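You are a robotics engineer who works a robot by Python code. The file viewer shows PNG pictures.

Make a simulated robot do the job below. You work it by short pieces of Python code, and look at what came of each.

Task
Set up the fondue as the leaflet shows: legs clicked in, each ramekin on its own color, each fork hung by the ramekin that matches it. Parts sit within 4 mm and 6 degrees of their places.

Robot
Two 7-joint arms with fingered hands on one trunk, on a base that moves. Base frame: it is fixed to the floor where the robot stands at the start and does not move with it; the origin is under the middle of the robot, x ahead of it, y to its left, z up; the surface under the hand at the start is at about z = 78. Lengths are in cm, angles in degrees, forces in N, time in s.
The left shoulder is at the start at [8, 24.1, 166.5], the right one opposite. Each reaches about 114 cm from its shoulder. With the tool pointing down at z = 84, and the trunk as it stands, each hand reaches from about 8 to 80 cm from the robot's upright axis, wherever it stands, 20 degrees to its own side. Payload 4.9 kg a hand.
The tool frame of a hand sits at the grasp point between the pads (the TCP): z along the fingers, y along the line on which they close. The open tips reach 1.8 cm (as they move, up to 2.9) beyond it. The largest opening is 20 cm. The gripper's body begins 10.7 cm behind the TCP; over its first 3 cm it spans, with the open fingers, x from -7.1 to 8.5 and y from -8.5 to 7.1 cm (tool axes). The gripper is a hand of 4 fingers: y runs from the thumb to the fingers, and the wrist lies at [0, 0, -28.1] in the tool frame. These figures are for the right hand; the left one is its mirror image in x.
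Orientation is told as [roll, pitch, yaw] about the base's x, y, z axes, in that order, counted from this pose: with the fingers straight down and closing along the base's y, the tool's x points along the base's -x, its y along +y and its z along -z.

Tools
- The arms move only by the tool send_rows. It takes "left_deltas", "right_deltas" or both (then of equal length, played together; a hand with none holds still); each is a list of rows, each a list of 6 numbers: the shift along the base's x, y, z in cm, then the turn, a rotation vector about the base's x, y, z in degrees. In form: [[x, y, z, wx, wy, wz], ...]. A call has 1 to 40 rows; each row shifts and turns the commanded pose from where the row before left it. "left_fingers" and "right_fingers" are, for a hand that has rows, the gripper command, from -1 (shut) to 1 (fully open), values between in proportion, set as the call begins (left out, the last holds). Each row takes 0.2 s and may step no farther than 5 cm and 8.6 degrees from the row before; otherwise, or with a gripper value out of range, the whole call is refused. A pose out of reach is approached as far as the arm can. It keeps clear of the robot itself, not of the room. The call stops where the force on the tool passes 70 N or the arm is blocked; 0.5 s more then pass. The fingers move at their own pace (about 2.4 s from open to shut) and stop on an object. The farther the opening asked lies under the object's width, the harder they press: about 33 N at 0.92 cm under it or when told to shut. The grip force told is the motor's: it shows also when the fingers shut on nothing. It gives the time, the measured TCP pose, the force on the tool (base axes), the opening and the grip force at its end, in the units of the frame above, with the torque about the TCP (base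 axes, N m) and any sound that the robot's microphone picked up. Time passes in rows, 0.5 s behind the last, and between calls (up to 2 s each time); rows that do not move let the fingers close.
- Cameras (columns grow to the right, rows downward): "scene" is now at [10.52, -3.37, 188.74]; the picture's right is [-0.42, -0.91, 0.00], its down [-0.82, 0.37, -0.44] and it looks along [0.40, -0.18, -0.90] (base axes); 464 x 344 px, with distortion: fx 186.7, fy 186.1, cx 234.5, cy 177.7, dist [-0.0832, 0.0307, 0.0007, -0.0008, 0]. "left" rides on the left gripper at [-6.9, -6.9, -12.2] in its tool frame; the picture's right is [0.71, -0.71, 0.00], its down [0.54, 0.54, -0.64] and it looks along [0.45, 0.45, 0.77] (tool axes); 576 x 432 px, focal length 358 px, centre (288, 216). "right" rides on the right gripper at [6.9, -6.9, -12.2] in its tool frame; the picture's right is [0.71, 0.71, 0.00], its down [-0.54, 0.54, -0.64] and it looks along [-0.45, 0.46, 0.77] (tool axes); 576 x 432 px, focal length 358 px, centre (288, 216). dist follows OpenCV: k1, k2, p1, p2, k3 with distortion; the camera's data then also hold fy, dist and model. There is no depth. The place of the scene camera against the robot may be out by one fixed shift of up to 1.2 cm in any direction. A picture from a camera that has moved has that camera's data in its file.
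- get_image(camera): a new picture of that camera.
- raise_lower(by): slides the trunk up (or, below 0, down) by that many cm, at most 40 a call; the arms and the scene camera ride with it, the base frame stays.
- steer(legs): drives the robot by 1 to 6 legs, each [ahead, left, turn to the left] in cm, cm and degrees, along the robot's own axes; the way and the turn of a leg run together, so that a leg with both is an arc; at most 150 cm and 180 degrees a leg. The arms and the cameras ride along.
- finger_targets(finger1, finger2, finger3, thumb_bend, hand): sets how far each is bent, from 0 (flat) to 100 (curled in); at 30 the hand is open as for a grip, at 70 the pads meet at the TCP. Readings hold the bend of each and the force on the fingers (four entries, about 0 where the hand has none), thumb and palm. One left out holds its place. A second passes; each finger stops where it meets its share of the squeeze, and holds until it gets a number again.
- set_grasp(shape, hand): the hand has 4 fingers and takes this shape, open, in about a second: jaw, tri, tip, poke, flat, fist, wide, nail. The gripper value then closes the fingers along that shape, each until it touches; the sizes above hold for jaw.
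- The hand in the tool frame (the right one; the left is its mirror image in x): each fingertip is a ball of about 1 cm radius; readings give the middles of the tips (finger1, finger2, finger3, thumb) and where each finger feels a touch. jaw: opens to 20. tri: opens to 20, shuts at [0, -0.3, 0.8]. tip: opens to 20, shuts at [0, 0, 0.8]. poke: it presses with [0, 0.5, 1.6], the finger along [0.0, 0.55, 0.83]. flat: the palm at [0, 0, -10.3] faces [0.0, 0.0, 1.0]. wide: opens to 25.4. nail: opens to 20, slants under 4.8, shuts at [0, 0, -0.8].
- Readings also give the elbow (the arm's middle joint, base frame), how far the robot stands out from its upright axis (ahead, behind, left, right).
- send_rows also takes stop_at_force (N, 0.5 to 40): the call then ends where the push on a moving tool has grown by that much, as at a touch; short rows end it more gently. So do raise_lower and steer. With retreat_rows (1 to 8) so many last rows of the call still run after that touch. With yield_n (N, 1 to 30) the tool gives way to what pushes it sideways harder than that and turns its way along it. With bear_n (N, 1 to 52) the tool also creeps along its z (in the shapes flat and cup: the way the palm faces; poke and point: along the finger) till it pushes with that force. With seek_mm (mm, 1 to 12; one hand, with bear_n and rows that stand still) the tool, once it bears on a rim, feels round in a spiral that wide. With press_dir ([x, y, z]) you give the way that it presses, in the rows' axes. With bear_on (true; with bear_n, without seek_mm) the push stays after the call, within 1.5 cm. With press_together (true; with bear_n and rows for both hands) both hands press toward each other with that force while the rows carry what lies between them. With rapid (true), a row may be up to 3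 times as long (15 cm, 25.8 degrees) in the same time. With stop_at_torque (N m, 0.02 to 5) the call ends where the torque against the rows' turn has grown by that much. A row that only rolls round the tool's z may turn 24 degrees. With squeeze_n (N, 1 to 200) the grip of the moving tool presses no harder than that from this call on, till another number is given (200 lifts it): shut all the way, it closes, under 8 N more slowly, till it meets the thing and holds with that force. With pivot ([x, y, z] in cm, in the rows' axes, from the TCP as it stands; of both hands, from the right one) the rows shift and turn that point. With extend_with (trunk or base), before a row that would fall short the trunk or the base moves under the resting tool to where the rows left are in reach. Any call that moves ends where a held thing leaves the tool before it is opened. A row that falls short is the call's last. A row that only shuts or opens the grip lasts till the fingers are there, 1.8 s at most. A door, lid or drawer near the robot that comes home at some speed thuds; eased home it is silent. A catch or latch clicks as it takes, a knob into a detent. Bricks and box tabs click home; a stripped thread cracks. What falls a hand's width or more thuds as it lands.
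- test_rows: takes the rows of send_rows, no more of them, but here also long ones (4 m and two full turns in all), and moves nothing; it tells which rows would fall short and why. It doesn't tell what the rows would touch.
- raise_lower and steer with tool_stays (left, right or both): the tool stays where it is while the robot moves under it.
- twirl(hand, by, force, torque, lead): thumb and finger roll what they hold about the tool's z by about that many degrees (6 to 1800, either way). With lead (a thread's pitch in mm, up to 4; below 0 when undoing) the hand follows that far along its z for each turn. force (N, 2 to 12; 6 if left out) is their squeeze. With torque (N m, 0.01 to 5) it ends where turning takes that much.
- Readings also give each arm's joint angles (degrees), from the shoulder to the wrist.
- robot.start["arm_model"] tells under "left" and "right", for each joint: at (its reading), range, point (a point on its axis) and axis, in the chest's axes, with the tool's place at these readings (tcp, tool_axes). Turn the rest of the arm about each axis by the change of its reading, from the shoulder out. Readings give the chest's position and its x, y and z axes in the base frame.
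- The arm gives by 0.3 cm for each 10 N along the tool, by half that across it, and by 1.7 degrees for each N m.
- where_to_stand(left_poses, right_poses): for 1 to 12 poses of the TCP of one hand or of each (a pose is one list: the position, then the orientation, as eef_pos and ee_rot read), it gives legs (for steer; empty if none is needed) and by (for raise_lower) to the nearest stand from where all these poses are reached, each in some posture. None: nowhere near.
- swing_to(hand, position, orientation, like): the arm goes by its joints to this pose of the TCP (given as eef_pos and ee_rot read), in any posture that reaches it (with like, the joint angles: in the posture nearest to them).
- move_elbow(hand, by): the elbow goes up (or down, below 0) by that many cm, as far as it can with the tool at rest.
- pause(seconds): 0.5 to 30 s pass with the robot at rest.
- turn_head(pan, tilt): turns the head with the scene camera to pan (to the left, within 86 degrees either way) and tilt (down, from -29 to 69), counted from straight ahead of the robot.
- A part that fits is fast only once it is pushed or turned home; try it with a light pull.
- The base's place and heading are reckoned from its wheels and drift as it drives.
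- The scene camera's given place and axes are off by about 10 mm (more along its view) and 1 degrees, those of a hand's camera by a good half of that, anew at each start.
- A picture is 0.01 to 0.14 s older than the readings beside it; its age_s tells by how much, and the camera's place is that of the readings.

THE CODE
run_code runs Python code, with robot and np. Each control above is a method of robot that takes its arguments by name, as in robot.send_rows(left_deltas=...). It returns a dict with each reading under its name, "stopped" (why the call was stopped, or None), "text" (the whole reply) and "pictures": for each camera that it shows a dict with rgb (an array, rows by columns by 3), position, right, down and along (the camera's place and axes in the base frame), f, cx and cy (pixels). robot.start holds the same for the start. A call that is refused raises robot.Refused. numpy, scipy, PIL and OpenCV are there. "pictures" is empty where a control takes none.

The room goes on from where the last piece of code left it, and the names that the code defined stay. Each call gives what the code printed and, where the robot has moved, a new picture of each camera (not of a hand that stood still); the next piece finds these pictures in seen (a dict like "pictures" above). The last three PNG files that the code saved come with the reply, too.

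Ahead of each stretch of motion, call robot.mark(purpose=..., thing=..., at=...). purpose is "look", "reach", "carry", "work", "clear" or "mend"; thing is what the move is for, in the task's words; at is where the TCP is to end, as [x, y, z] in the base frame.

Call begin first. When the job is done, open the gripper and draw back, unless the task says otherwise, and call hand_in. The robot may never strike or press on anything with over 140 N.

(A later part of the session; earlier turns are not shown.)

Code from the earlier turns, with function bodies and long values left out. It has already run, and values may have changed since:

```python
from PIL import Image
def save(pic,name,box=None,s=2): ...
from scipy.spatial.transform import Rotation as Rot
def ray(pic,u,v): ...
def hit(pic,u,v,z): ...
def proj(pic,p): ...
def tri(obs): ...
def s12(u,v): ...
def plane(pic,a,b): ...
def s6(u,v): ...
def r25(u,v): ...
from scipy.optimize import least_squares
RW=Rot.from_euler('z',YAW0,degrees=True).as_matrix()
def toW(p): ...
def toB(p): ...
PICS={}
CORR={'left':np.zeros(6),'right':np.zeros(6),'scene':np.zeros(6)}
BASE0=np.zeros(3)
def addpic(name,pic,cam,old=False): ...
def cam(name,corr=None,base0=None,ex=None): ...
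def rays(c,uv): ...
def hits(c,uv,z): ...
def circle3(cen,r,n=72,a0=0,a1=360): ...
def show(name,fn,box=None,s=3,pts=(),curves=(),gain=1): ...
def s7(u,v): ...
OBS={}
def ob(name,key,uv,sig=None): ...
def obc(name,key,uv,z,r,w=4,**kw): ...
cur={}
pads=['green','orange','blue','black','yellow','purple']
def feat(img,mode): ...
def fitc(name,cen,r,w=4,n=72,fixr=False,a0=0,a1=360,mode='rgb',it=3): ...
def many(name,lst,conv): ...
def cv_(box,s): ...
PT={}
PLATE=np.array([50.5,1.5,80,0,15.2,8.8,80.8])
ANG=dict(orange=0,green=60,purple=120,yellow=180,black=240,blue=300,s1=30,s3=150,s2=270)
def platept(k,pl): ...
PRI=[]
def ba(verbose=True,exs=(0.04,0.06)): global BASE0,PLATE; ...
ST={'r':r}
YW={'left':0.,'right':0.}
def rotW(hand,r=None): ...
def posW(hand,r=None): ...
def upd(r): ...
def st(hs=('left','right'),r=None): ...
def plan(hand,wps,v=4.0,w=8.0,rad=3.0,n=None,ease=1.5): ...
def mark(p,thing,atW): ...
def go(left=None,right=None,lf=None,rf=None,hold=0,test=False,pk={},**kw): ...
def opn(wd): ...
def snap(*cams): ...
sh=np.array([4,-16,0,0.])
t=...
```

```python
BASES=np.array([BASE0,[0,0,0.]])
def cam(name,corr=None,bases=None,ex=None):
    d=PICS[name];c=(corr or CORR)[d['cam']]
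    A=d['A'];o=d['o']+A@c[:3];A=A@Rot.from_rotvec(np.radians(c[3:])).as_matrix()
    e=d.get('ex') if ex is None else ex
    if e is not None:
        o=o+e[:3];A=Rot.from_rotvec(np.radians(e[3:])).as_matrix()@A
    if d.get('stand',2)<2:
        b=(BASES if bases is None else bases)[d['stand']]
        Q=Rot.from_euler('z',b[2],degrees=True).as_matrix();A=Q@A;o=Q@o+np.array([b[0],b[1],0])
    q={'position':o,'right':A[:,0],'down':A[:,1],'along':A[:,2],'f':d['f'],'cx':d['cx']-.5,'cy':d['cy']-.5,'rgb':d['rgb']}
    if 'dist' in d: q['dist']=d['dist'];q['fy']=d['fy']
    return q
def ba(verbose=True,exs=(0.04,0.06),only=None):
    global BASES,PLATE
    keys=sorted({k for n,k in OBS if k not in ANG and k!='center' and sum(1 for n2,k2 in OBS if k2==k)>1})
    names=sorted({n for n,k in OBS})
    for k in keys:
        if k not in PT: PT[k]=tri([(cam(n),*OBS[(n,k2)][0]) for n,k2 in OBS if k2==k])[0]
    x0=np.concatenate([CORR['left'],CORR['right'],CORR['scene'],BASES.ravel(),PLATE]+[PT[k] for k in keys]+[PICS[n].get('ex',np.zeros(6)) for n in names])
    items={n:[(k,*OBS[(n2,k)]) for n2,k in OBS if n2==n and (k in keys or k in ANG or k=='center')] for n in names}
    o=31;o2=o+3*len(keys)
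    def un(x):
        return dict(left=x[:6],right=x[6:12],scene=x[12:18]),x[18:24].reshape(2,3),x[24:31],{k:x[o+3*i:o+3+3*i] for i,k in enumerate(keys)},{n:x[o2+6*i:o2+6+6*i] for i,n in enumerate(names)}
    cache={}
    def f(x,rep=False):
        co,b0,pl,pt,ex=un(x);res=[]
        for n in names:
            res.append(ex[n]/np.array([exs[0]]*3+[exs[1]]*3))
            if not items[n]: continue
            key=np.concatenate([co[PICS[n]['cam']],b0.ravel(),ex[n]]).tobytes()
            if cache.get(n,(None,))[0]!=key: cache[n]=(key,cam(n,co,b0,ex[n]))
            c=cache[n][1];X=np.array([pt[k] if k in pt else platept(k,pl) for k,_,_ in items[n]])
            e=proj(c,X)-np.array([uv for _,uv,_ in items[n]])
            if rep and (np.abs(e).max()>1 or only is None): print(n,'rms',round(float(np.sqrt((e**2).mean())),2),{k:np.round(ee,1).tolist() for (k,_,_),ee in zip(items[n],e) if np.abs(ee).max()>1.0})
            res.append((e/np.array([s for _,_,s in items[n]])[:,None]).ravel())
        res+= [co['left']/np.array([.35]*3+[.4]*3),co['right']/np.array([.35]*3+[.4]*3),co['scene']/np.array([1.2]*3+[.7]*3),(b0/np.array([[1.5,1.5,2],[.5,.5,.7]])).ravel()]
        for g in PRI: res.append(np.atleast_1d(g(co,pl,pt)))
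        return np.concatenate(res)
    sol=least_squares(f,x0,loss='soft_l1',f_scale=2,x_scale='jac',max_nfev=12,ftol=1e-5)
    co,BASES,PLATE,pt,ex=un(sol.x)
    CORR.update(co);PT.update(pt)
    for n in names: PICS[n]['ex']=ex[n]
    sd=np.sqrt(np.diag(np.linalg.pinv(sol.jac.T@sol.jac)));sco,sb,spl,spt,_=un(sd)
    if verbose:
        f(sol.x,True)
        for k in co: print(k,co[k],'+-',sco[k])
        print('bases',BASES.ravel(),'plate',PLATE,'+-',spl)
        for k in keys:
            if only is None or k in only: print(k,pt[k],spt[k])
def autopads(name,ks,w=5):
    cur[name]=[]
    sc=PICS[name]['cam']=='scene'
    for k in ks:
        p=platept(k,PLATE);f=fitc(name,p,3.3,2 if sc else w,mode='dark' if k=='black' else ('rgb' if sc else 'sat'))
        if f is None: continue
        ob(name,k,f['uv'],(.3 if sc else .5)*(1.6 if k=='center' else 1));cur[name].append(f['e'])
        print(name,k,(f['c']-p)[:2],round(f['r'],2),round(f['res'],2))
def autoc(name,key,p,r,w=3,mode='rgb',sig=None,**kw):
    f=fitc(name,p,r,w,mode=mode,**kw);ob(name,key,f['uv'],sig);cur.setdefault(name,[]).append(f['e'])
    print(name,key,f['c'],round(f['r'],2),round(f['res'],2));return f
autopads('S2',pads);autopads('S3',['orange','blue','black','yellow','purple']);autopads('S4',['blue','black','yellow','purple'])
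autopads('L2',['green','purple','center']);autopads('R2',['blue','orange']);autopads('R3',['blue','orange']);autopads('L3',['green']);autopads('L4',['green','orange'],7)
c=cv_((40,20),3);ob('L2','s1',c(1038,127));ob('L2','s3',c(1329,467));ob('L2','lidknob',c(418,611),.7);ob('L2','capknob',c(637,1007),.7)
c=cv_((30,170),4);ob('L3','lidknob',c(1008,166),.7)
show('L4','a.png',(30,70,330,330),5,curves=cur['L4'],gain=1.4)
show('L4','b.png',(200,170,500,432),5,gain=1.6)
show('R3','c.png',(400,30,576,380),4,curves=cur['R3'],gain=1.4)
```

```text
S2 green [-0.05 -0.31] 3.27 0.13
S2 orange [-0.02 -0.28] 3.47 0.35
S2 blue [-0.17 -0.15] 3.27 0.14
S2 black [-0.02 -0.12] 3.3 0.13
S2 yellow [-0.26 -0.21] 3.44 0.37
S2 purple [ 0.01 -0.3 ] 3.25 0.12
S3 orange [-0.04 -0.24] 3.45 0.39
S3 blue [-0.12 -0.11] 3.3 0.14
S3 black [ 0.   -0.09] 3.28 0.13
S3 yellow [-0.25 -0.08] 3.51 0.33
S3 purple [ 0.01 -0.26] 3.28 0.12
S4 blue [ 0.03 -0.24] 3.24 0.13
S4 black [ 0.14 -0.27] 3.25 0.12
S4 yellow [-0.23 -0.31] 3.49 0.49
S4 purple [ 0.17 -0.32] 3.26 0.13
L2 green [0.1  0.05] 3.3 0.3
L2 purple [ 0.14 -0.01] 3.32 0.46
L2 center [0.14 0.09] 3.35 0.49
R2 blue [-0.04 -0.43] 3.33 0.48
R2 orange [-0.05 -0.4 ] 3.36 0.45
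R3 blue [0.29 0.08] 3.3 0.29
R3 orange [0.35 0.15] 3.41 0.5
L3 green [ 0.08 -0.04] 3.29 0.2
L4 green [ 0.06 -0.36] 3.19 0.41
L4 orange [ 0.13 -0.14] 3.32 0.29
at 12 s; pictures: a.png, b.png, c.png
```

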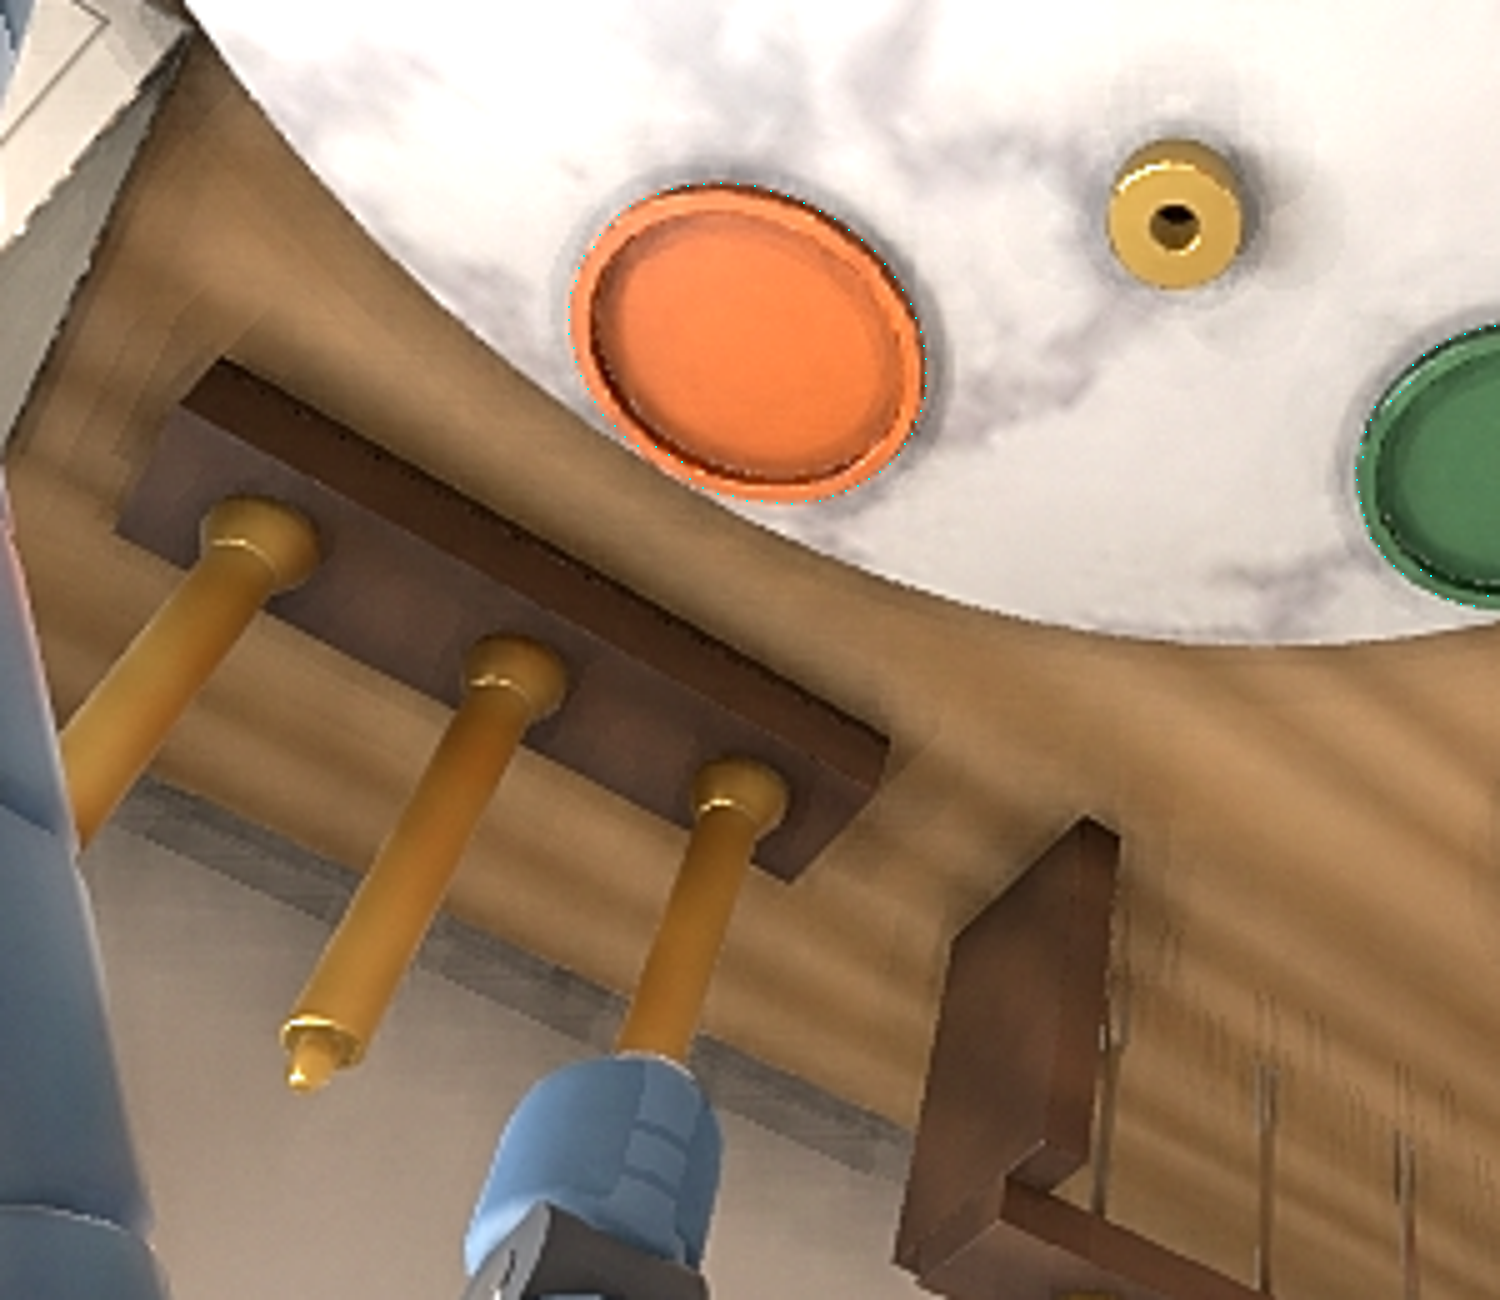

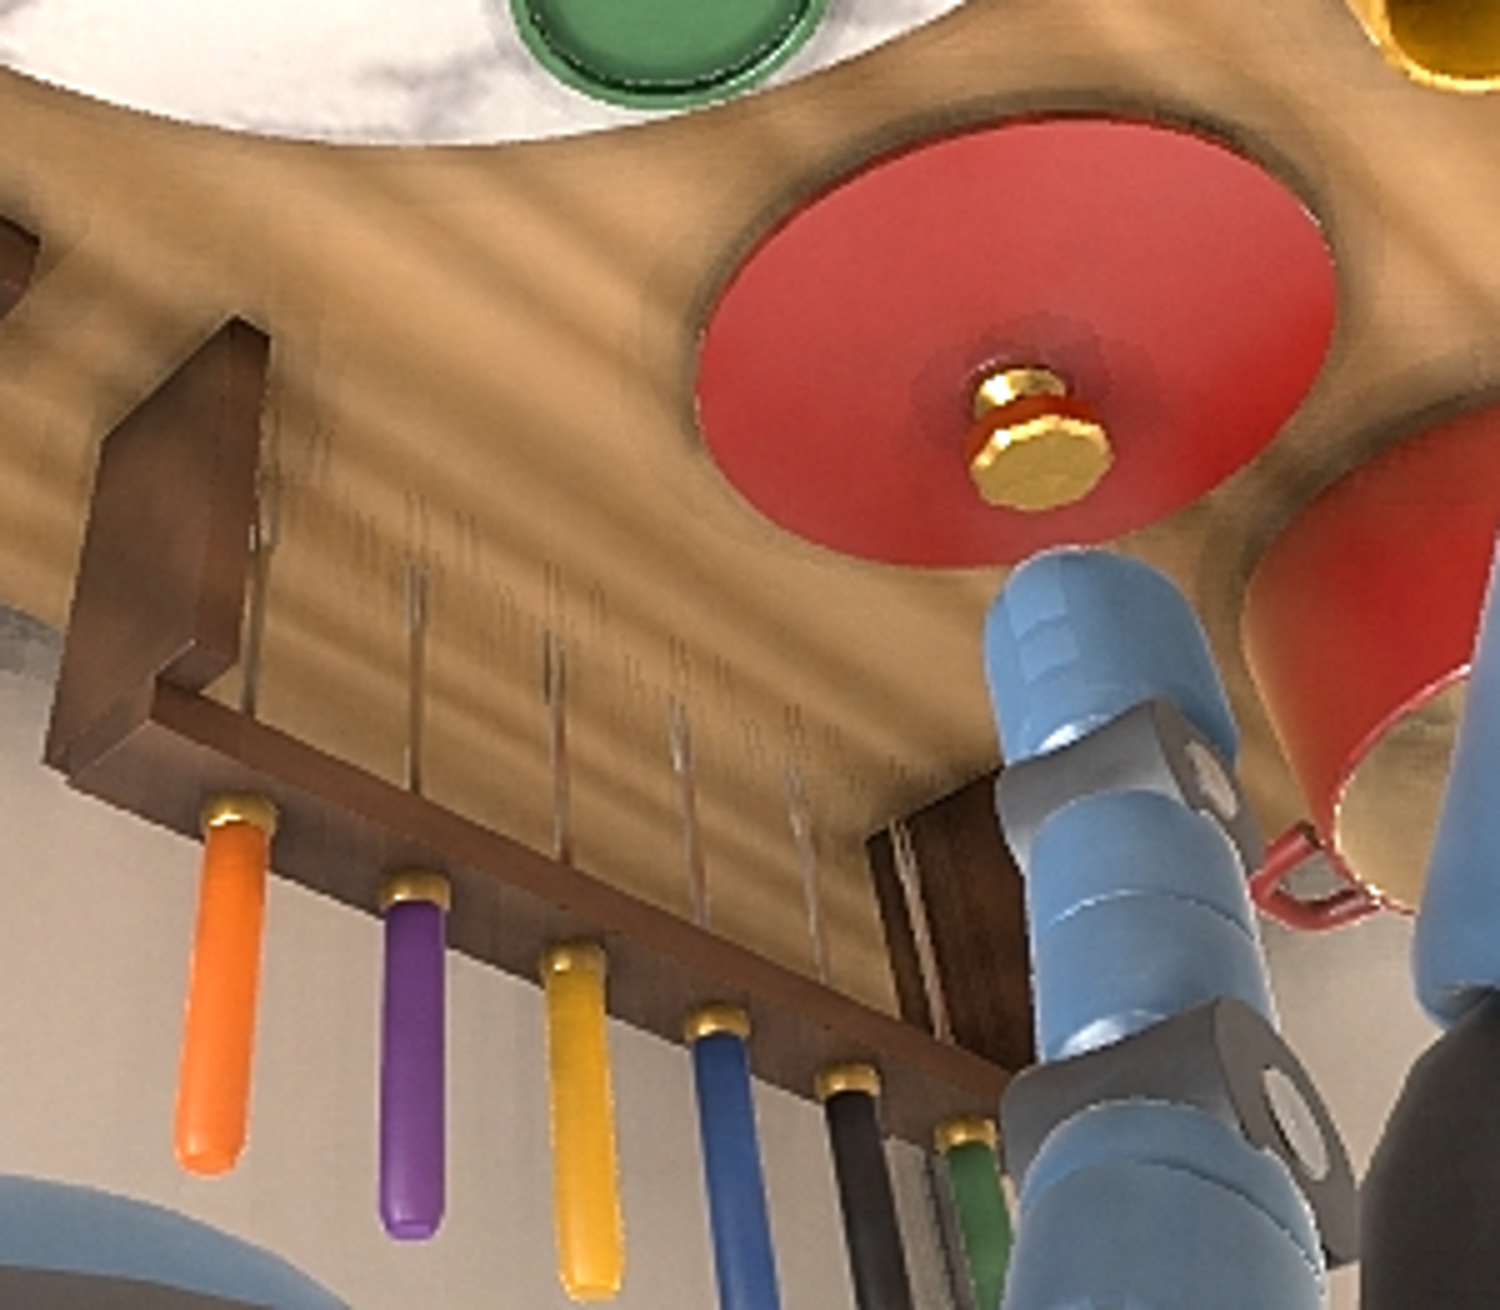

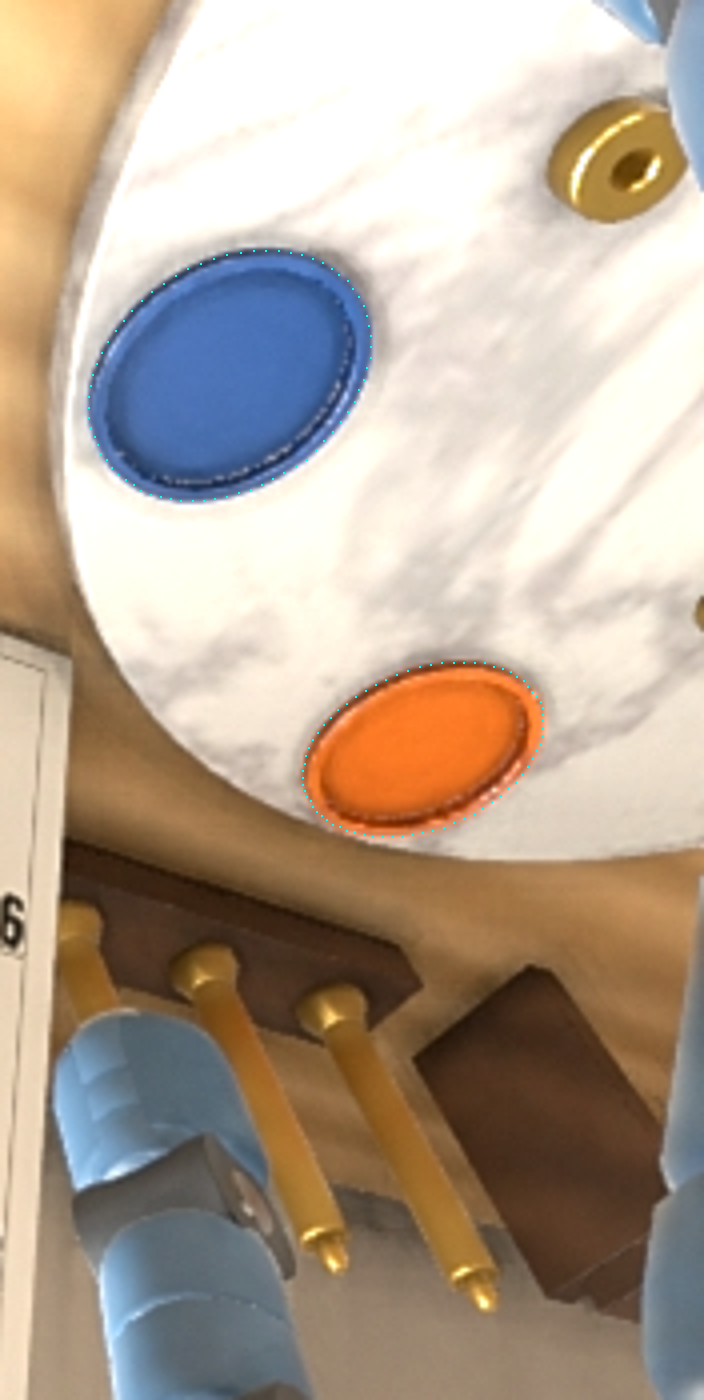

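```python
a=cv_((30,70),5);b=cv_((200,170),5);c=cv_((400,30),4);l3=cv_((30,170),4);r0=cv_((170,15),7)
ob('L4','s1',a(1177,229));ob('L4','leg2tip',a(301,1086),.6);ob('R3','s2',c(636,171));ob('R3','leg2tip',c(336,1268),.6);ob('R3','leg3tip',c(487,1306),.6)
ob('L4','lidknob',b(1041,467),.7)
ob('L4','blkFL',a(884,781),.6);ob('R3','blkFL',c(421,985),.6);ob('R0','blkFL',r0(450,964),.7)
ob('L4','blkBL',a(793,883),.6);ob('R0','blkBL',r0(261,962),.7)
ob('L4','blkFR',a(180,403),.6);ob('R0','blkFR',r0(404,115),.7)
ob('L4','postF',a(1087,816),.7);ob('R3','postF',c(531,966),.7);ob('L3','postF',l3(305,39),.7)
ob('L4','postB',a(951,940),.7);ob('R3','postB',c(415,1057),.7)
ob('L4','barFR',b(153,717),.7);ob('L3','barFR',l3(90,365),.7)
FK=['orange','purple','yellow','blue','black','green']
for k,uv in zip(FK[:3],[(210,1160),(412,1228),(592,1288)]): ob('L4','ft_'+k,b(*uv),.7)
ob('L3','ft_purple',l3(309,830),.7);ob('L3','ft_green',l3(1022,1042),1.5)
for k,uv in zip(FK[:3],[(212,46),(146,185),(90,299)]): ob('L1','ft_'+k,r25(*uv),.8)
for k,uv in zip(FK,[(518,703),(530,764),(539,818),(547,864),(553,906),(561,943)]): ob('R0','ft_'+k,r25(*uv),.8)
for k,uv in zip(FK,[(240,815),(415,889),(573,960),(717,1022),(847,1080),(966,1132)]): ob('L4','fc_'+k,b(*uv),.8)
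for k,uv in zip(FK,[(216,462),None,(594,616),(751,680),(893,739),(1023,790)]):
    if uv: ob('L3','fc_'+k,l3(*uv),.8)
ob('R3','leafBL',c(71,659),.7);ob('R2','leafBR',(205,96),1)
for n in ('R2','R3','R4'): cur[n]=[]
for k,z,g in [('gram',82.2,{'R1':(397,159),'R2':(427,224),'R3':(322,113),'R4':(490,140)}),('oram',82.2,{'R1':(344,92),'R2':(361,149),'R3':(187,48),'R4':(382,84)}),('kram',82.2,{'R1':(281,41),'R2':(277,85),'R4':(273,51)})]:
    for n,uv in g.items(): autoc(n,k,hits(cam(n),uv,z)[0],2.65,4,sig=.8)
ba()
ims=[show(n,None,(150,0,540,250),2,curves=cur[n]) for n in ('R1','R2','R3','R4')]
def tile(ims,fn,cols=2):
    w=max(i.width for i in ims);h=max(i.height for i in ims);T=Image.new('RGB',(w*cols,h*((len(ims)+cols-1)//cols)))
    for j,i in enumerate(ims): T.paste(i,((j%cols)*w,(j//cols)*h))
    T.save(fn)
tile(ims,'a.png')
```

```text
R1 gram [ 62.55 -26.26  82.2 ] 2.45 0.12
R2 gram [ 62.45 -26.68  82.2 ] 2.43 0.14
R3 gram [ 62.7  -26.04  82.2 ] 2.48 0.38
R4 gram [ 62.77 -26.45  82.2 ] 2.44 0.14
R1 oram [ 61.84 -38.91  82.2 ] 2.56 0.42
R2 oram [ 61.68 -39.23  82.2 ] 2.56 0.49
R3 oram [ 62.03 -38.37  82.2 ] 2.44 0.11
R4 oram [ 61.98 -38.92  82.2 ] 2.57 0.4
R1 kram [ 63.18 -48.35  82.2 ] 2.44 0.13
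R2 kram [ 63.17 -48.7   82.2 ] 2.54 0.54
R4 kram [ 63.55 -48.42  82.2 ] 2.54 0.46
L1 rms 0.18 {}
L2 rms 0.25 {}
L3 rms 0.25 {}
L4 rms 0.34 {'green': [0.4, 1.0], 'blkFL': [-0.2, 1.2]}
R0 rms 0.22 {}
R1 rms 0.39 {'leafBR': [-1.0, -1.0], 'kram': [-1.3, -0.0]}
R2 rms 0.36 {}
R3 rms 0.39 {'blkFL': [0.0, -1.1], 'oram': [0.2, -1.0]}
R4 rms 0.38 {}
S0 rms 0.23 {}
S1 rms 0.48 {'leafTR': [-0.5, 1.9]}
S2 rms 0.15 {}
S3 rms 0.16 {}
S4 rms 0.22 {}
left [ 0.27  0.04 -0.27 -0.25 -0.14  0.24] +- [0.1  0.18 0.2  0.13 0.14 0.14]
right [-0.68 -0.21  0.11 -0.12 -0.12 -0.  ] +- [0.19 0.21 0.22 0.12 0.13 0.14]
scene [ 1.74 -0.4   0.21  0.15  0.34 -0.38] +- [0.6  0.58 0.38 0.3  0.31 0.18]
bases [-0.29 -0.11  1.66 -0.01 -0.09  0.08] plate [51.09 -0.3  80.03  1.67 15.21  8.83 80.92] +- [0.08 0.09 0.28 0.19 0.04 0.03 0.28]
barFR [74.58 13.43 89.19] [0.2  0.1  0.31]
blkBL [78.36  8.53 79.9 ] [0.15 0.12 0.34]
blkFL [74.5   8.51 79.57] [0.12 0.12 0.32]
blkFR [74.73 -7.57 80.  ] [0.12 0.09 0.32]
can [36.45 29.76 81.85] [0.21 0.22 0.36]
capknob [36.19 45.73 80.62] [0.33 0.38 0.42]
fc_black [75.59 37.05 89.23] [0.34 0.35 0.37]
fc_blue [75.66 31.97 89.24] [0.31 0.28 0.35]
fc_green [75.55 42.23 89.12] [0.37 0.45 0.38]
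fc_orange [76.02 16.87 89.31] [0.24 0.13 0.32]
fc_yellow [75.87 27.01 89.21] [0.29 0.22 0.34]
ft_green [75.37 42.09 96.38] [0.22 0.31 0.32]
ft_orange [76.21 17.   96.46] [0.1  0.1  0.28]
ft_purple [75.96 21.95 96.5 ] [0.1  0.1  0.28]
ft_yellow [75.74 26.8  96.59] [0.12 0.14 0.29]
gram [ 62.75 -26.51  81.41] [0.12 0.18 0.32]
kram [ 63.63 -48.95  81.13] [0.21 0.2  0.66]
leafBL [ 68.48 -10.37  78.28] [0.11 0.14 0.33]
leafBR [ 69.5  -52.39  78.76] [0.33 0.18 0.7 ]
leafTL [ 83.21 -10.14 104.56] [0.24 0.32 0.32]
leafTR [ 84.26 -52.01 103.21] [0.64 0.19 0.53]
leg1tip [76.84 -5.09 91.31] [0.12 0.15 0.34]
leg2tip [76.67  0.43 91.3 ] [0.11 0.09 0.28]
leg3tip [76.51  5.98 91.26] [0.12 0.17 0.3 ]
lidknob [61.01 28.5  82.24] [0.11 0.12 0.3 ]
oram [ 62.11 -39.15  81.09] [0.14 0.16 0.31]
postB [78.98 13.39 78.28] [0.21 0.19 0.35]
postF [73.27 13.41 78.1 ] [0.13 0.11 0.31]
sillLo [ 86.05  -3.78 102.32] [0.48 0.6  0.48]
yram [46.82 24.46 81.62] [0.16 0.17 0.35]
at 12 s; pictures: a.png
```

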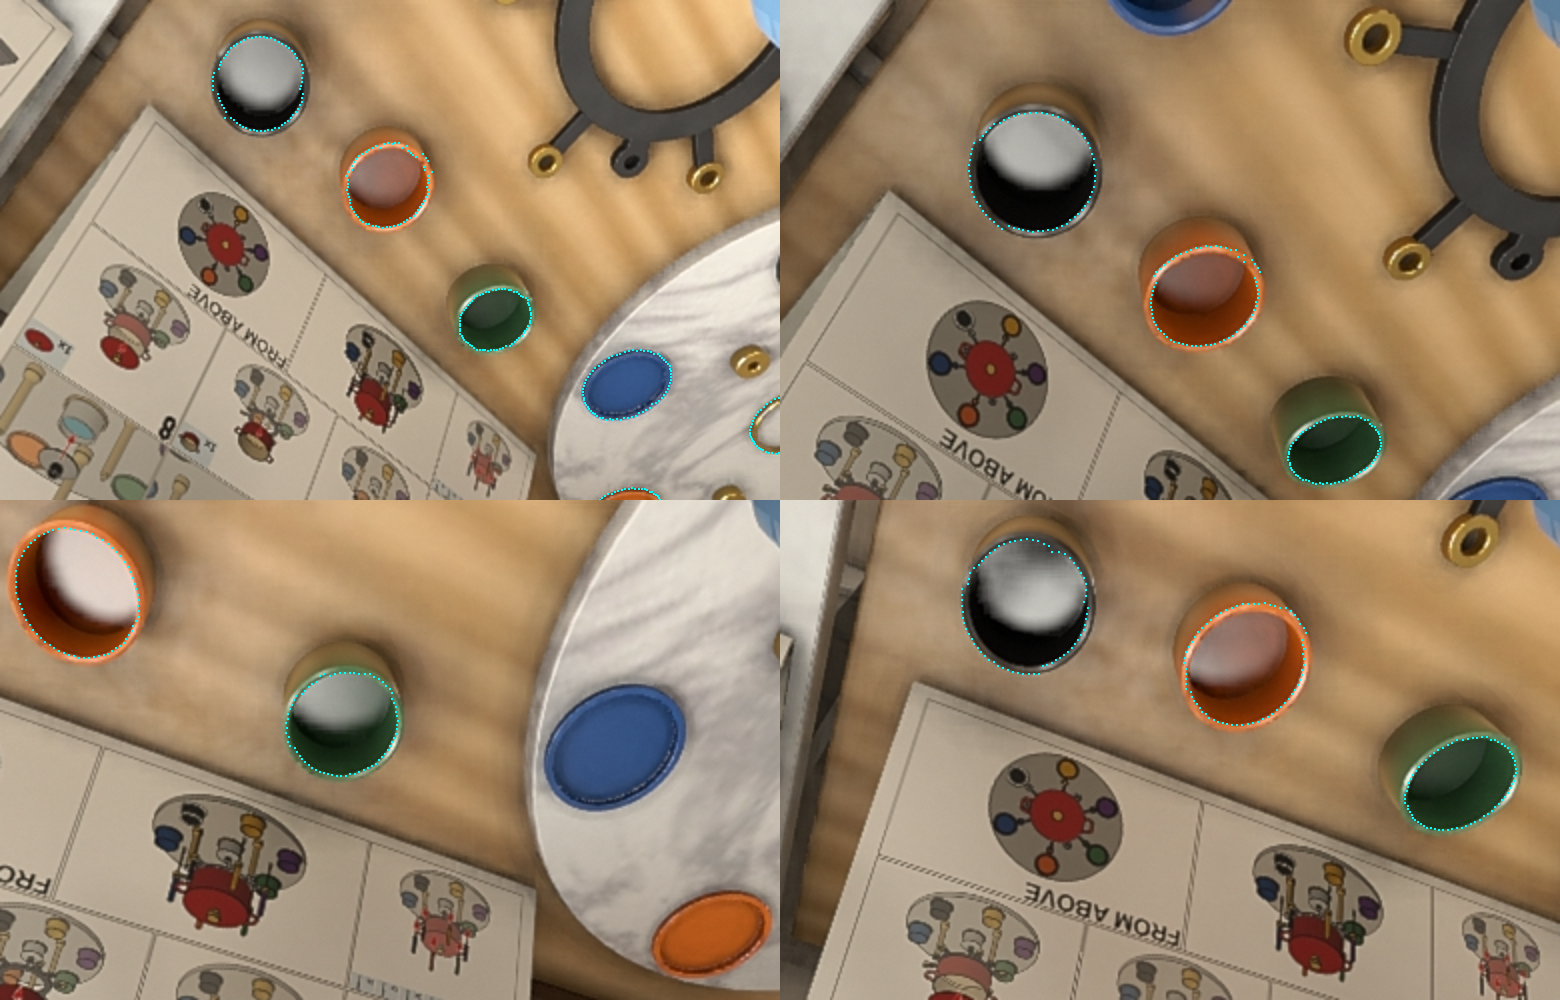

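```python
mark('reach','first leg',(76.5,5.95,96))
go(left=[(76.5,5.95,96,-135)],lf=opn(3.6),pk=dict(v=2.6));st(['left'])
snap('left','scene')
```

```text
t 15.0 stopped: None
left W [76.21  6.11 95.91] rp [-0.2  0. ] yaw -135.1 F [ 0.83  0.59 -0.6 ] T [-0.01 -0.01  0.02] w 3.52 g 0.0
   ff [0.0, 0.1, 0.1, 0.0, 0.0, 0.0] tips [[-2.73, -0.07, 0.75], [0.06, 2.69, 0.77], [2.67, 0.05, 0.79], [0.07, -2.81, 0.83]] 
   q [42.7, 58.0, -89.6, 83.1, 58.0, -86.8, -3.6] elbow [ 42.5   30.63 128.98]
   > left joints allow a turn about the tool's z of: [170.0, -200.0]
   > stops so far: 1
pics ['L5', 'S5']
at 15 s; pictures: scene, left
```

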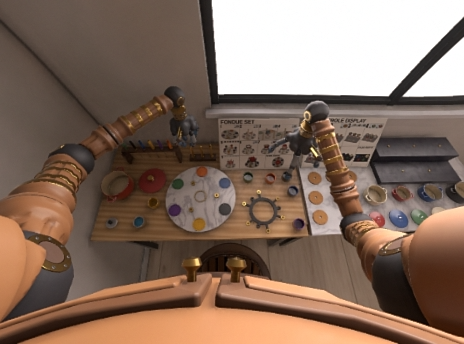

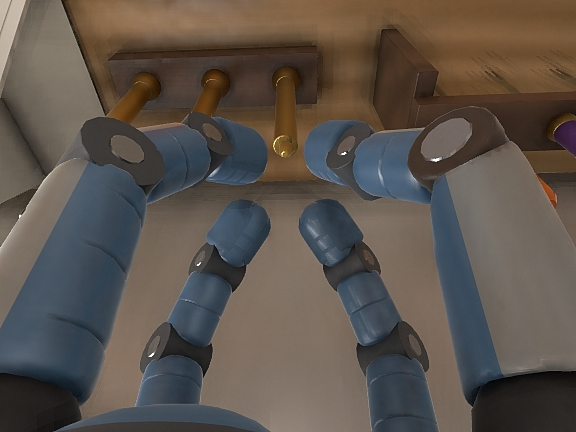

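```python
d=PICS['L5'];tips=np.array(ST['r']['left_fingertips'])@d['M'].T+d['tcp']
show('L5','a.png',(90,20,420,290),4.5,pts=[PT['leg3tip'],PT['blkFL'],PT['blkBL'],PT['blkFR'],PT['postF']]+list(tips),gain=1.5)
def toolhit(name,uv,axis):
    d=PICS[name];c=cam(name);o=(c['position']-d['tcp'])@d['M'];v=rays(c,uv)[0]@d['M'];return o-v*o[axis]/v[axis]
for uv in [(243,222),(218,266),(180,350),(165,400)]: print(uv,toolhit('L5',uv,0),toolhit('L5',uv,1))
for uv in [(326,222),(351,266),(391,352),(403,410)]: print(uv,toolhit('L5',uv,0),toolhit('L5',uv,1))
```

```text
(243, 222) [0.   3.01 1.13] [-2.05  0.   -2.94]
(218, 266) [ 0.    4.59 -0.82] [-2.7   0.   -5.43]
(180, 350) [ 0.    6.36 -4.49] [-3.25  0.   -8.28]
(165, 400) [ 0.    6.58 -6.49] [-3.31  0.   -9.39]
(326, 222) [ 0.   -2.11 -3.  ] [2.93 0.   1.06]
(351, 266) [ 0.   -2.8  -5.49] [ 4.51 -0.   -0.88]
(391, 352) [ 0.   -3.42 -8.41] [ 6.45  0.   -4.56]
(403, 410) [ 0.   -3.38 -9.6 ] [ 6.32  0.   -6.94]
at 15 s; pictures: a.png
```

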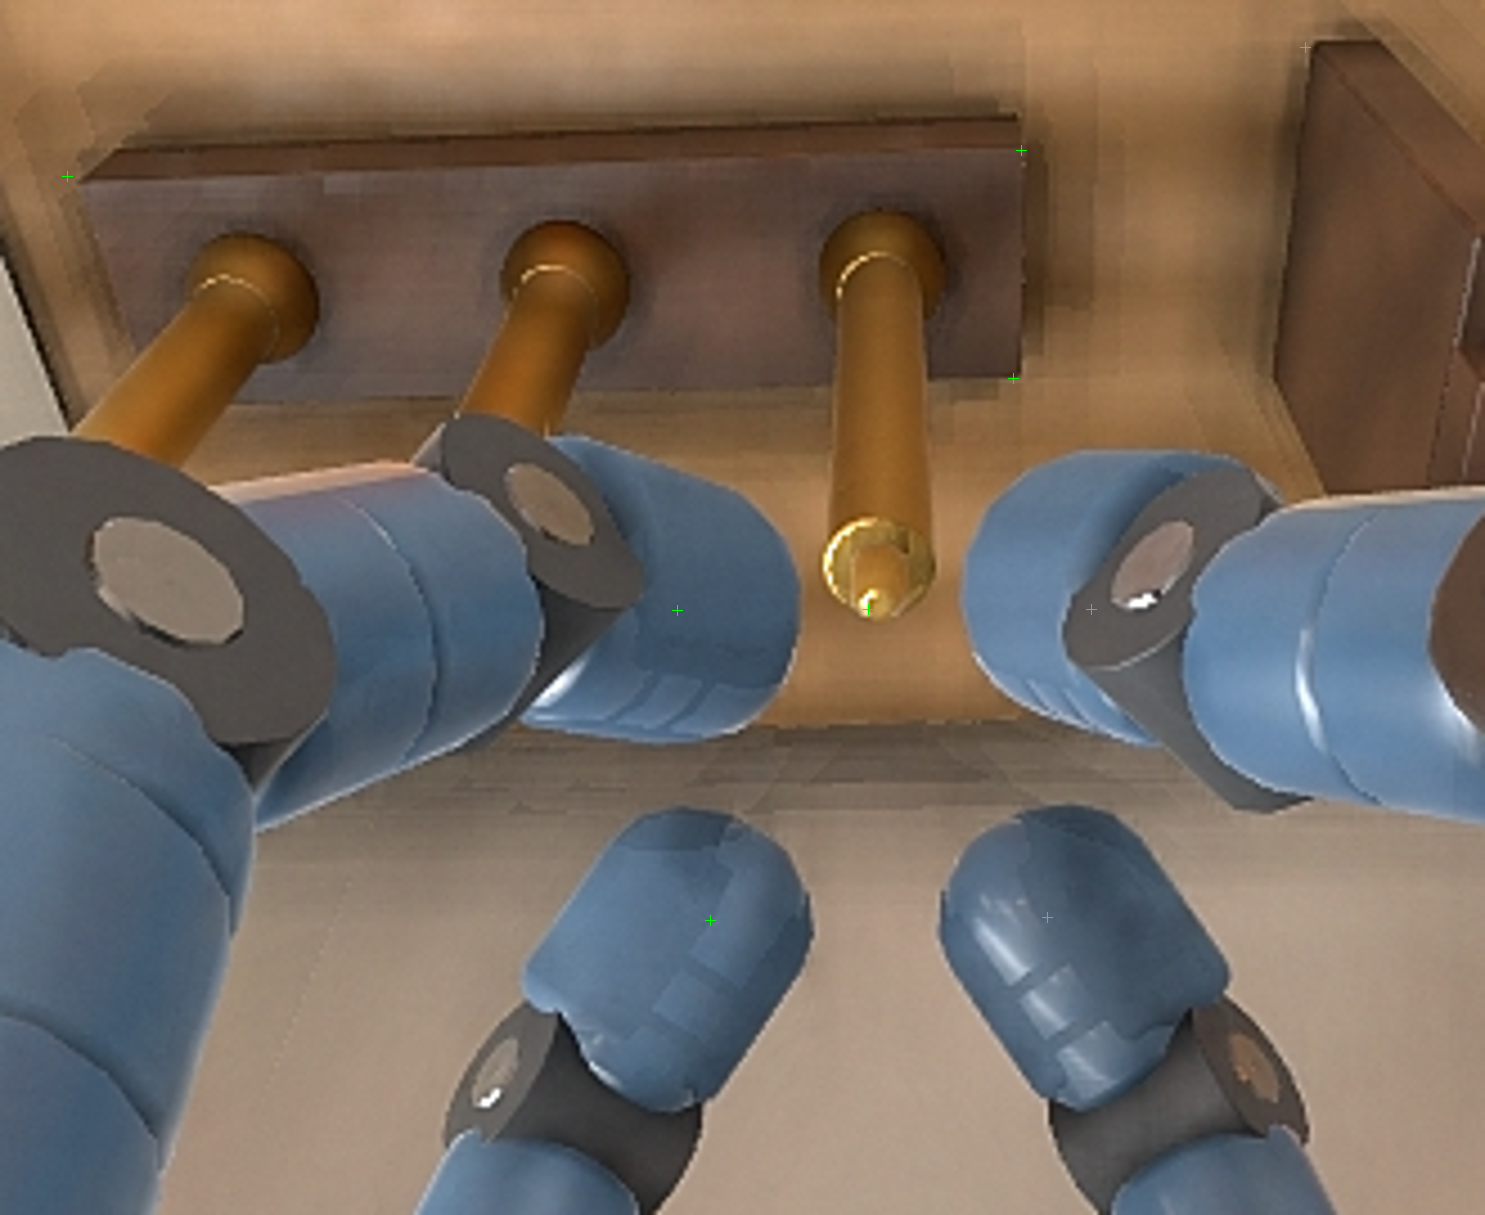

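```python
a=cv_((90,20),4.5)
ob('L5','leg3tip',a(876,607),.8);ob('L5','blkFL',a(1021,149),.7);ob('L5','blkBL',a(1021,377),.7);ob('L5','blkFR',a(79,183),.7);ob('L5','postF',a(1313,43),.7)
ba(only=['leg1tip','leg2tip','leg3tip'])
for k,uv in dict(f1=(252,298),f2=(565,285),f3=(883,272)).items(): print(k,hits(cam('L5'),a(*uv),80.0)[0])
print(hits(cam('L5'),a(879,566),90.2)[0])
p=PT['leg3tip']
mark('reach','first leg',(p[0],p[1],87.5))
go(left=[(p[0],p[1],87.5,-135)],pk=dict(v=2.0));st(['left'])
snap('left')
```

```text
L4 rms 0.34 {'blkFL': [-0.6, 1.1]}
R1 rms 0.39 {'leafBR': [-1.0, -1.0], 'kram': [-1.3, -0.1]}
R3 rms 0.4 {'blkFL': [-0.0, -1.0], 'oram': [0.2, -1.1]}
S1 rms 0.48 {'leafTR': [-0.5, 1.9]}
left [ 0.24  0.05 -0.25 -0.25 -0.1   0.2 ] +- [0.09 0.18 0.2  0.12 0.13 0.12]
right [-0.71 -0.16  0.15 -0.12 -0.08 -0.04] +- [0.17 0.2  0.22 0.12 0.12 0.13]
scene [ 1.78 -0.43  0.25  0.15  0.31 -0.43] +- [0.59 0.58 0.37 0.3  0.31 0.18]
bases [-0.28 -0.18  1.7  -0.02 -0.13  0.12] plate [51.1  -0.29 80.04  1.76 15.21  8.83 80.93] +- [0.07 0.08 0.28 0.17 0.04 0.03 0.27]
leg1tip [76.87 -5.04 91.31] [0.11 0.14 0.33]
leg2tip [76.69  0.47 91.3 ] [0.09 0.07 0.28]
leg3tip [76.51  6.03 91.26] [0.08 0.07 0.28]
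f1 [76.81 -5.05 80.  ]
f2 [76.6   0.51 80.  ]
f3 [76.4  6.1 80. ]
[76.52  6.06 90.2 ]
t 16.5 stopped: None
left W [76.66  5.83 87.83] rp [0. 0.] yaw -135.0 F [-1.26 -0.33  0.3 ] T [ 0.02 -0.02 -0.02] w 3.59 g 0.2
   ff [0.0, 0.1, 0.1, 0.0, 0.0, 0.1] tips [[-2.77, 0.04, 0.78], [0.02, 2.85, 0.73], [2.88, 0.01, 0.82], [0.07, -2.81, 0.83]] 
   q [39.8, 53.8, -91.6, 73.5, 55.1, -78.9, -7.1] elbow [ 42.49  28.04 126.09]
   > left joints allow a turn about the tool's z of: [170.0, -200.0]
   > stops so far: 1
pics ['L6']
at 17 s; pictures: scene, left
```

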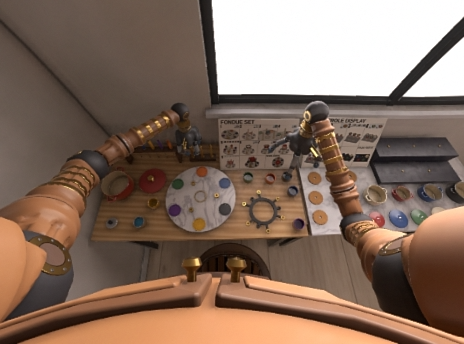

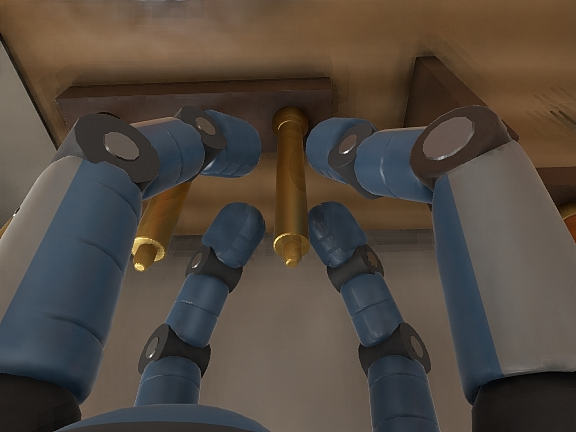

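```python
def shift(hand,d,n=1,f=None,hold=0,yaw=0,**kw):
    a={hand+'_deltas':[np.r_[RW@np.array(d,float)/n,0,0,yaw/n].round(4).tolist()]*n+[[0]*6]*hold}
    if f is not None: a[hand+'_fingers']=f
    return upd(robot.send_rows(**a,**kw))
mark('reach','first leg',(76.48,6.06,87.8))
shift('left',[-.18,.23,0],1,f=-1,hold=3);st(['left'])
snap('left')
```

```text
t 17.8 stopped: None
left W [76.48  6.18 87.73] rp [0.  0.1] yaw -135.0 F [0.35 0.08 0.  ] T [-0.03  0.03 -0.03] w 0.71 g 29.3
   ff [3.4, 3.3, 3.5, 0.0, 3.1, 0.1] tips [[-1.43, -0.04, 0.86], [0.0, 1.43, 0.82], [1.5, -0.07, 0.93], [-0.1, -1.54, 0.87]] 
   q [40.3, 53.8, -91.7, 73.9, 54.9, -79.0, -7.2] elbow [ 42.24  27.89 126.12]
   > left_mean force: [-0.33, -0.02, 0.64]
   > left_touch: [[-0.66, -0.05, 0.87], [0.08, 0.64, 0.95], [0.65, -0.01, 1.0], [-0.02, -0.76, 0.89]]
   > right_mean force: [-0.04, -0.03, -0.14]
   > left joints allow a turn about the tool's z of: [170.0, -200.0]
   > stops so far: 1
pics ['L7']
at 18 s; pictures: scene, left
```

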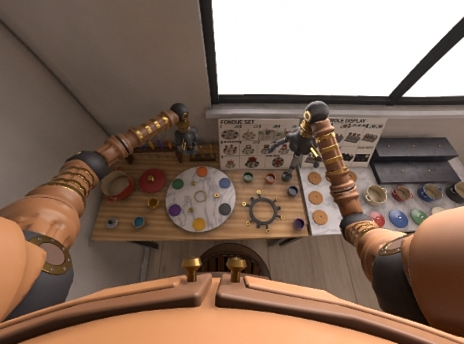

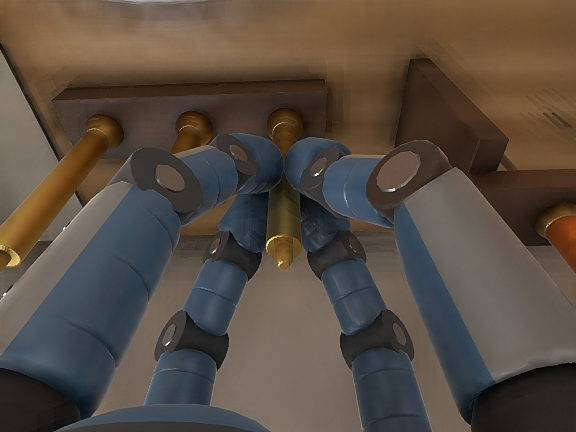

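```python
CMD={'left':np.array([76.62,6.10,87.59,-135.]),'right':np.r_[posW('right'),YW['right']]}
def plan(hand,wps,v=4.0,w=8.0,rad=3.0,n=None,ease=1.5):
    c=CMD[hand];pts=[np.r_[c,np.zeros(6-len(c))]]+[np.r_[p,np.zeros(6-len(p))].astype(float) for p in wps]
    dense=[pts[0]]
    for i in range(1,len(pts)-1):
        a,b,c=pts[i-1],pts[i],pts[i+1]
        la=max(np.linalg.norm((b-a)[:3]),1e-6);lc=max(np.linalg.norm((c-b)[:3]),1e-6)
        p=b+(a-b)*min(rad/la,.5);q=b+(c-b)*min(rad/lc,.5)
        for t in np.linspace(0,1,12): dense.append((1-t)**2*p+2*t*(1-t)*b+t*t*q)
    dense.append(pts[-1]);D=np.array(dense);dd=np.diff(D,axis=0)
    cost=np.maximum(np.linalg.norm(dd[:,:3],axis=1)/v,np.linalg.norm(dd[:,3:],axis=1)/w)+1e-9
    s=np.r_[0,np.cumsum(cost)];N=n or max(int(np.ceil(s[-1]+ease)),2)
    pf=lambda N:np.minimum(1,np.minimum((np.arange(N)+1)/(ease+1),(N-np.arange(N))/(ease+1)))
    while n is None and pf(N).max()/pf(N).sum()*s[-1]>1.03: N+=1
    prof=pf(N);u=np.r_[0,np.cumsum(prof)]/prof.sum()*s[-1]
    Q=np.stack([np.interp(u,s,D[:,j]) for j in range(6)],1)
    Rs=[Rot.from_rotvec([q[4],q[5],0],degrees=True)*Rot.from_euler('z',q[3],degrees=True) for q in Q]
    return [np.r_[RW@(Q[i+1,:3]-Q[i,:3]),RW@(Rs[i+1]*Rs[i].inv()).as_rotvec(degrees=True)].round(4).tolist() for i in range(N)]
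def sync(h):
    M=rotW(h);tilt=Rot.from_matrix(M@Rot.from_euler('z',-YW[h],degrees=True).as_matrix()).as_rotvec(degrees=True)
    CMD[h]=np.r_[posW(h),YW[h],tilt[:2]]
def go(left=None,right=None,lf=None,rf=None,hold=0,test=False,pk={},**kw):
    W={h:w for h,w in (('left',left),('right',right)) if w is not None}
    a={h+'_deltas':plan(h,w,**pk) for h,w in W.items()}
    N=max(len(x) for x in a.values())
    if len(a)==2: a={h+'_deltas':plan(h,w,n=N,**pk) for h,w in W.items()}
    for k in a: a[k]=a[k]+[[0]*6]*hold
    if test: print(N,robot.test_rows(**a)['text'].split('\n')[0][:500]);return
    if lf is not None: a['left_fingers']=lf
    if rf is not None: a['right_fingers']=rf
    r=robot.send_rows(**a,**kw)
    for h,w in W.items():
        if not r['stopped']: YW[h]=w[-1][3]
    upd(r)
    for h,w in W.items():
        if r['stopped'] or 'bear_n' in kw: sync(h)
        else: CMD[h]=np.r_[w[-1],np.zeros(6-len(w[-1]))].astype(float)
    return r
def shift(hand,d,n=1,f=None,hold=0,yaw=0,**kw):
    a={hand+'_deltas':[np.r_[RW@np.array(d,float)/n,0,0,yaw/n].round(4).tolist()]*n+[[0]*6]*hold}
    if f is not None: a[hand+'_fingers']=f
    r=upd(robot.send_rows(**a,**kw))
    if r['stopped'] or 'bear_n' in kw: sync(hand)
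    else: CMD[hand][:3]+=d;CMD[hand][3]+=yaw
    return r
s3=platept('s3',PLATE);print(s3)
mark('carry','first leg',(s3[0],s3[1],92.8))
go(left=[(76.62,6.1,93,-135),(s3[0],s3[1],92.8,-135)],pk=dict(v=3.0,rad=2.0),hold=2);st(['left'])
snap('left','scene','right')
```

```text
[43.33  3.88 80.93]
t 21.3 stopped: None
left W [43.09  3.96 92.84] rp [0.1 0.1] yaw -135.0 F [ 0.42  0.16 -1.  ] T [ 0.02 -0.03  0.  ] w 0.98 g 33.2
   ff [29.7, 30.2, 30.1, 0.0, 30.5, 0.0] tips [[-1.3, 0.05, 0.7], [0.01, 1.33, 0.61], [1.3, -0.03, 0.68], [-0.07, -1.28, 0.72]] 
   q [78.1, 51.5, -126.8, 129.6, 38.5, -91.9, 19.0] elbow [ 22.19  39.98 122.98]
   > left_mean force: [-0.69, 0.03, -1.51]
   > left_touch: [[-0.59, 0.0, 0.76], [0.02, 0.79, 0.64], [0.71, -0.08, 0.62], [0.0, -0.6, 0.7]]
   > right_mean force: [0.6, 0.2, 0.32]
   > left joints allow a turn about the tool's z of: [230.0, -180.0]
   > stops so far: 1
pics ['L8', 'S8', 'R8']
at 21 s; pictures: scene, left
```

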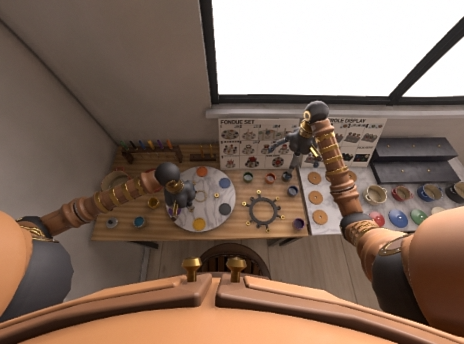

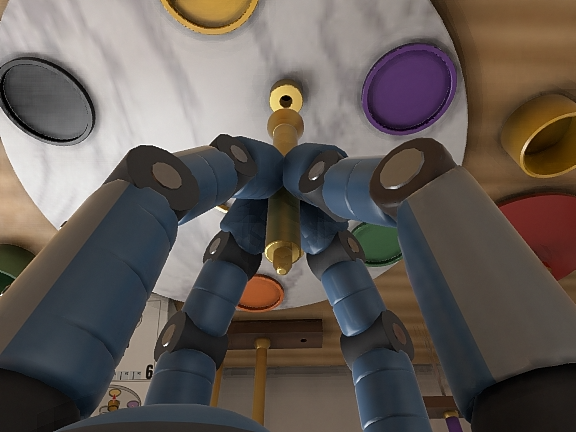

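```python
autopads('L8',['black','purple'])
f=fitc('L8',platept('s3',PLATE),1.2,3,mode='sat',a0=60,a1=300);print(f['c'],f['r'])
ims=[show('L7',None,(255,70,315,160),10,gain=1.4),show('L8',None,(255,70,315,160),10,pts=[platept('s3',PLATE)],curves=[circle3(platept('s3',PLATE),.4,24)],gain=1.2)]
tile(ims,'a.png')
ims=[show('L7',None,(255,210,315,290),10,gain=1.6),show('L8',None,(255,210,315,290),10,gain=1.6)]
tile(ims,'b.png')
```

```text
L8 black [-0.07  0.28] 3.28 0.18
L8 purple [0.11 0.18] 3.34 0.29
[43.37  4.03 80.93] 1.2376831206526981
at 21 s; pictures: a.png, b.png
```

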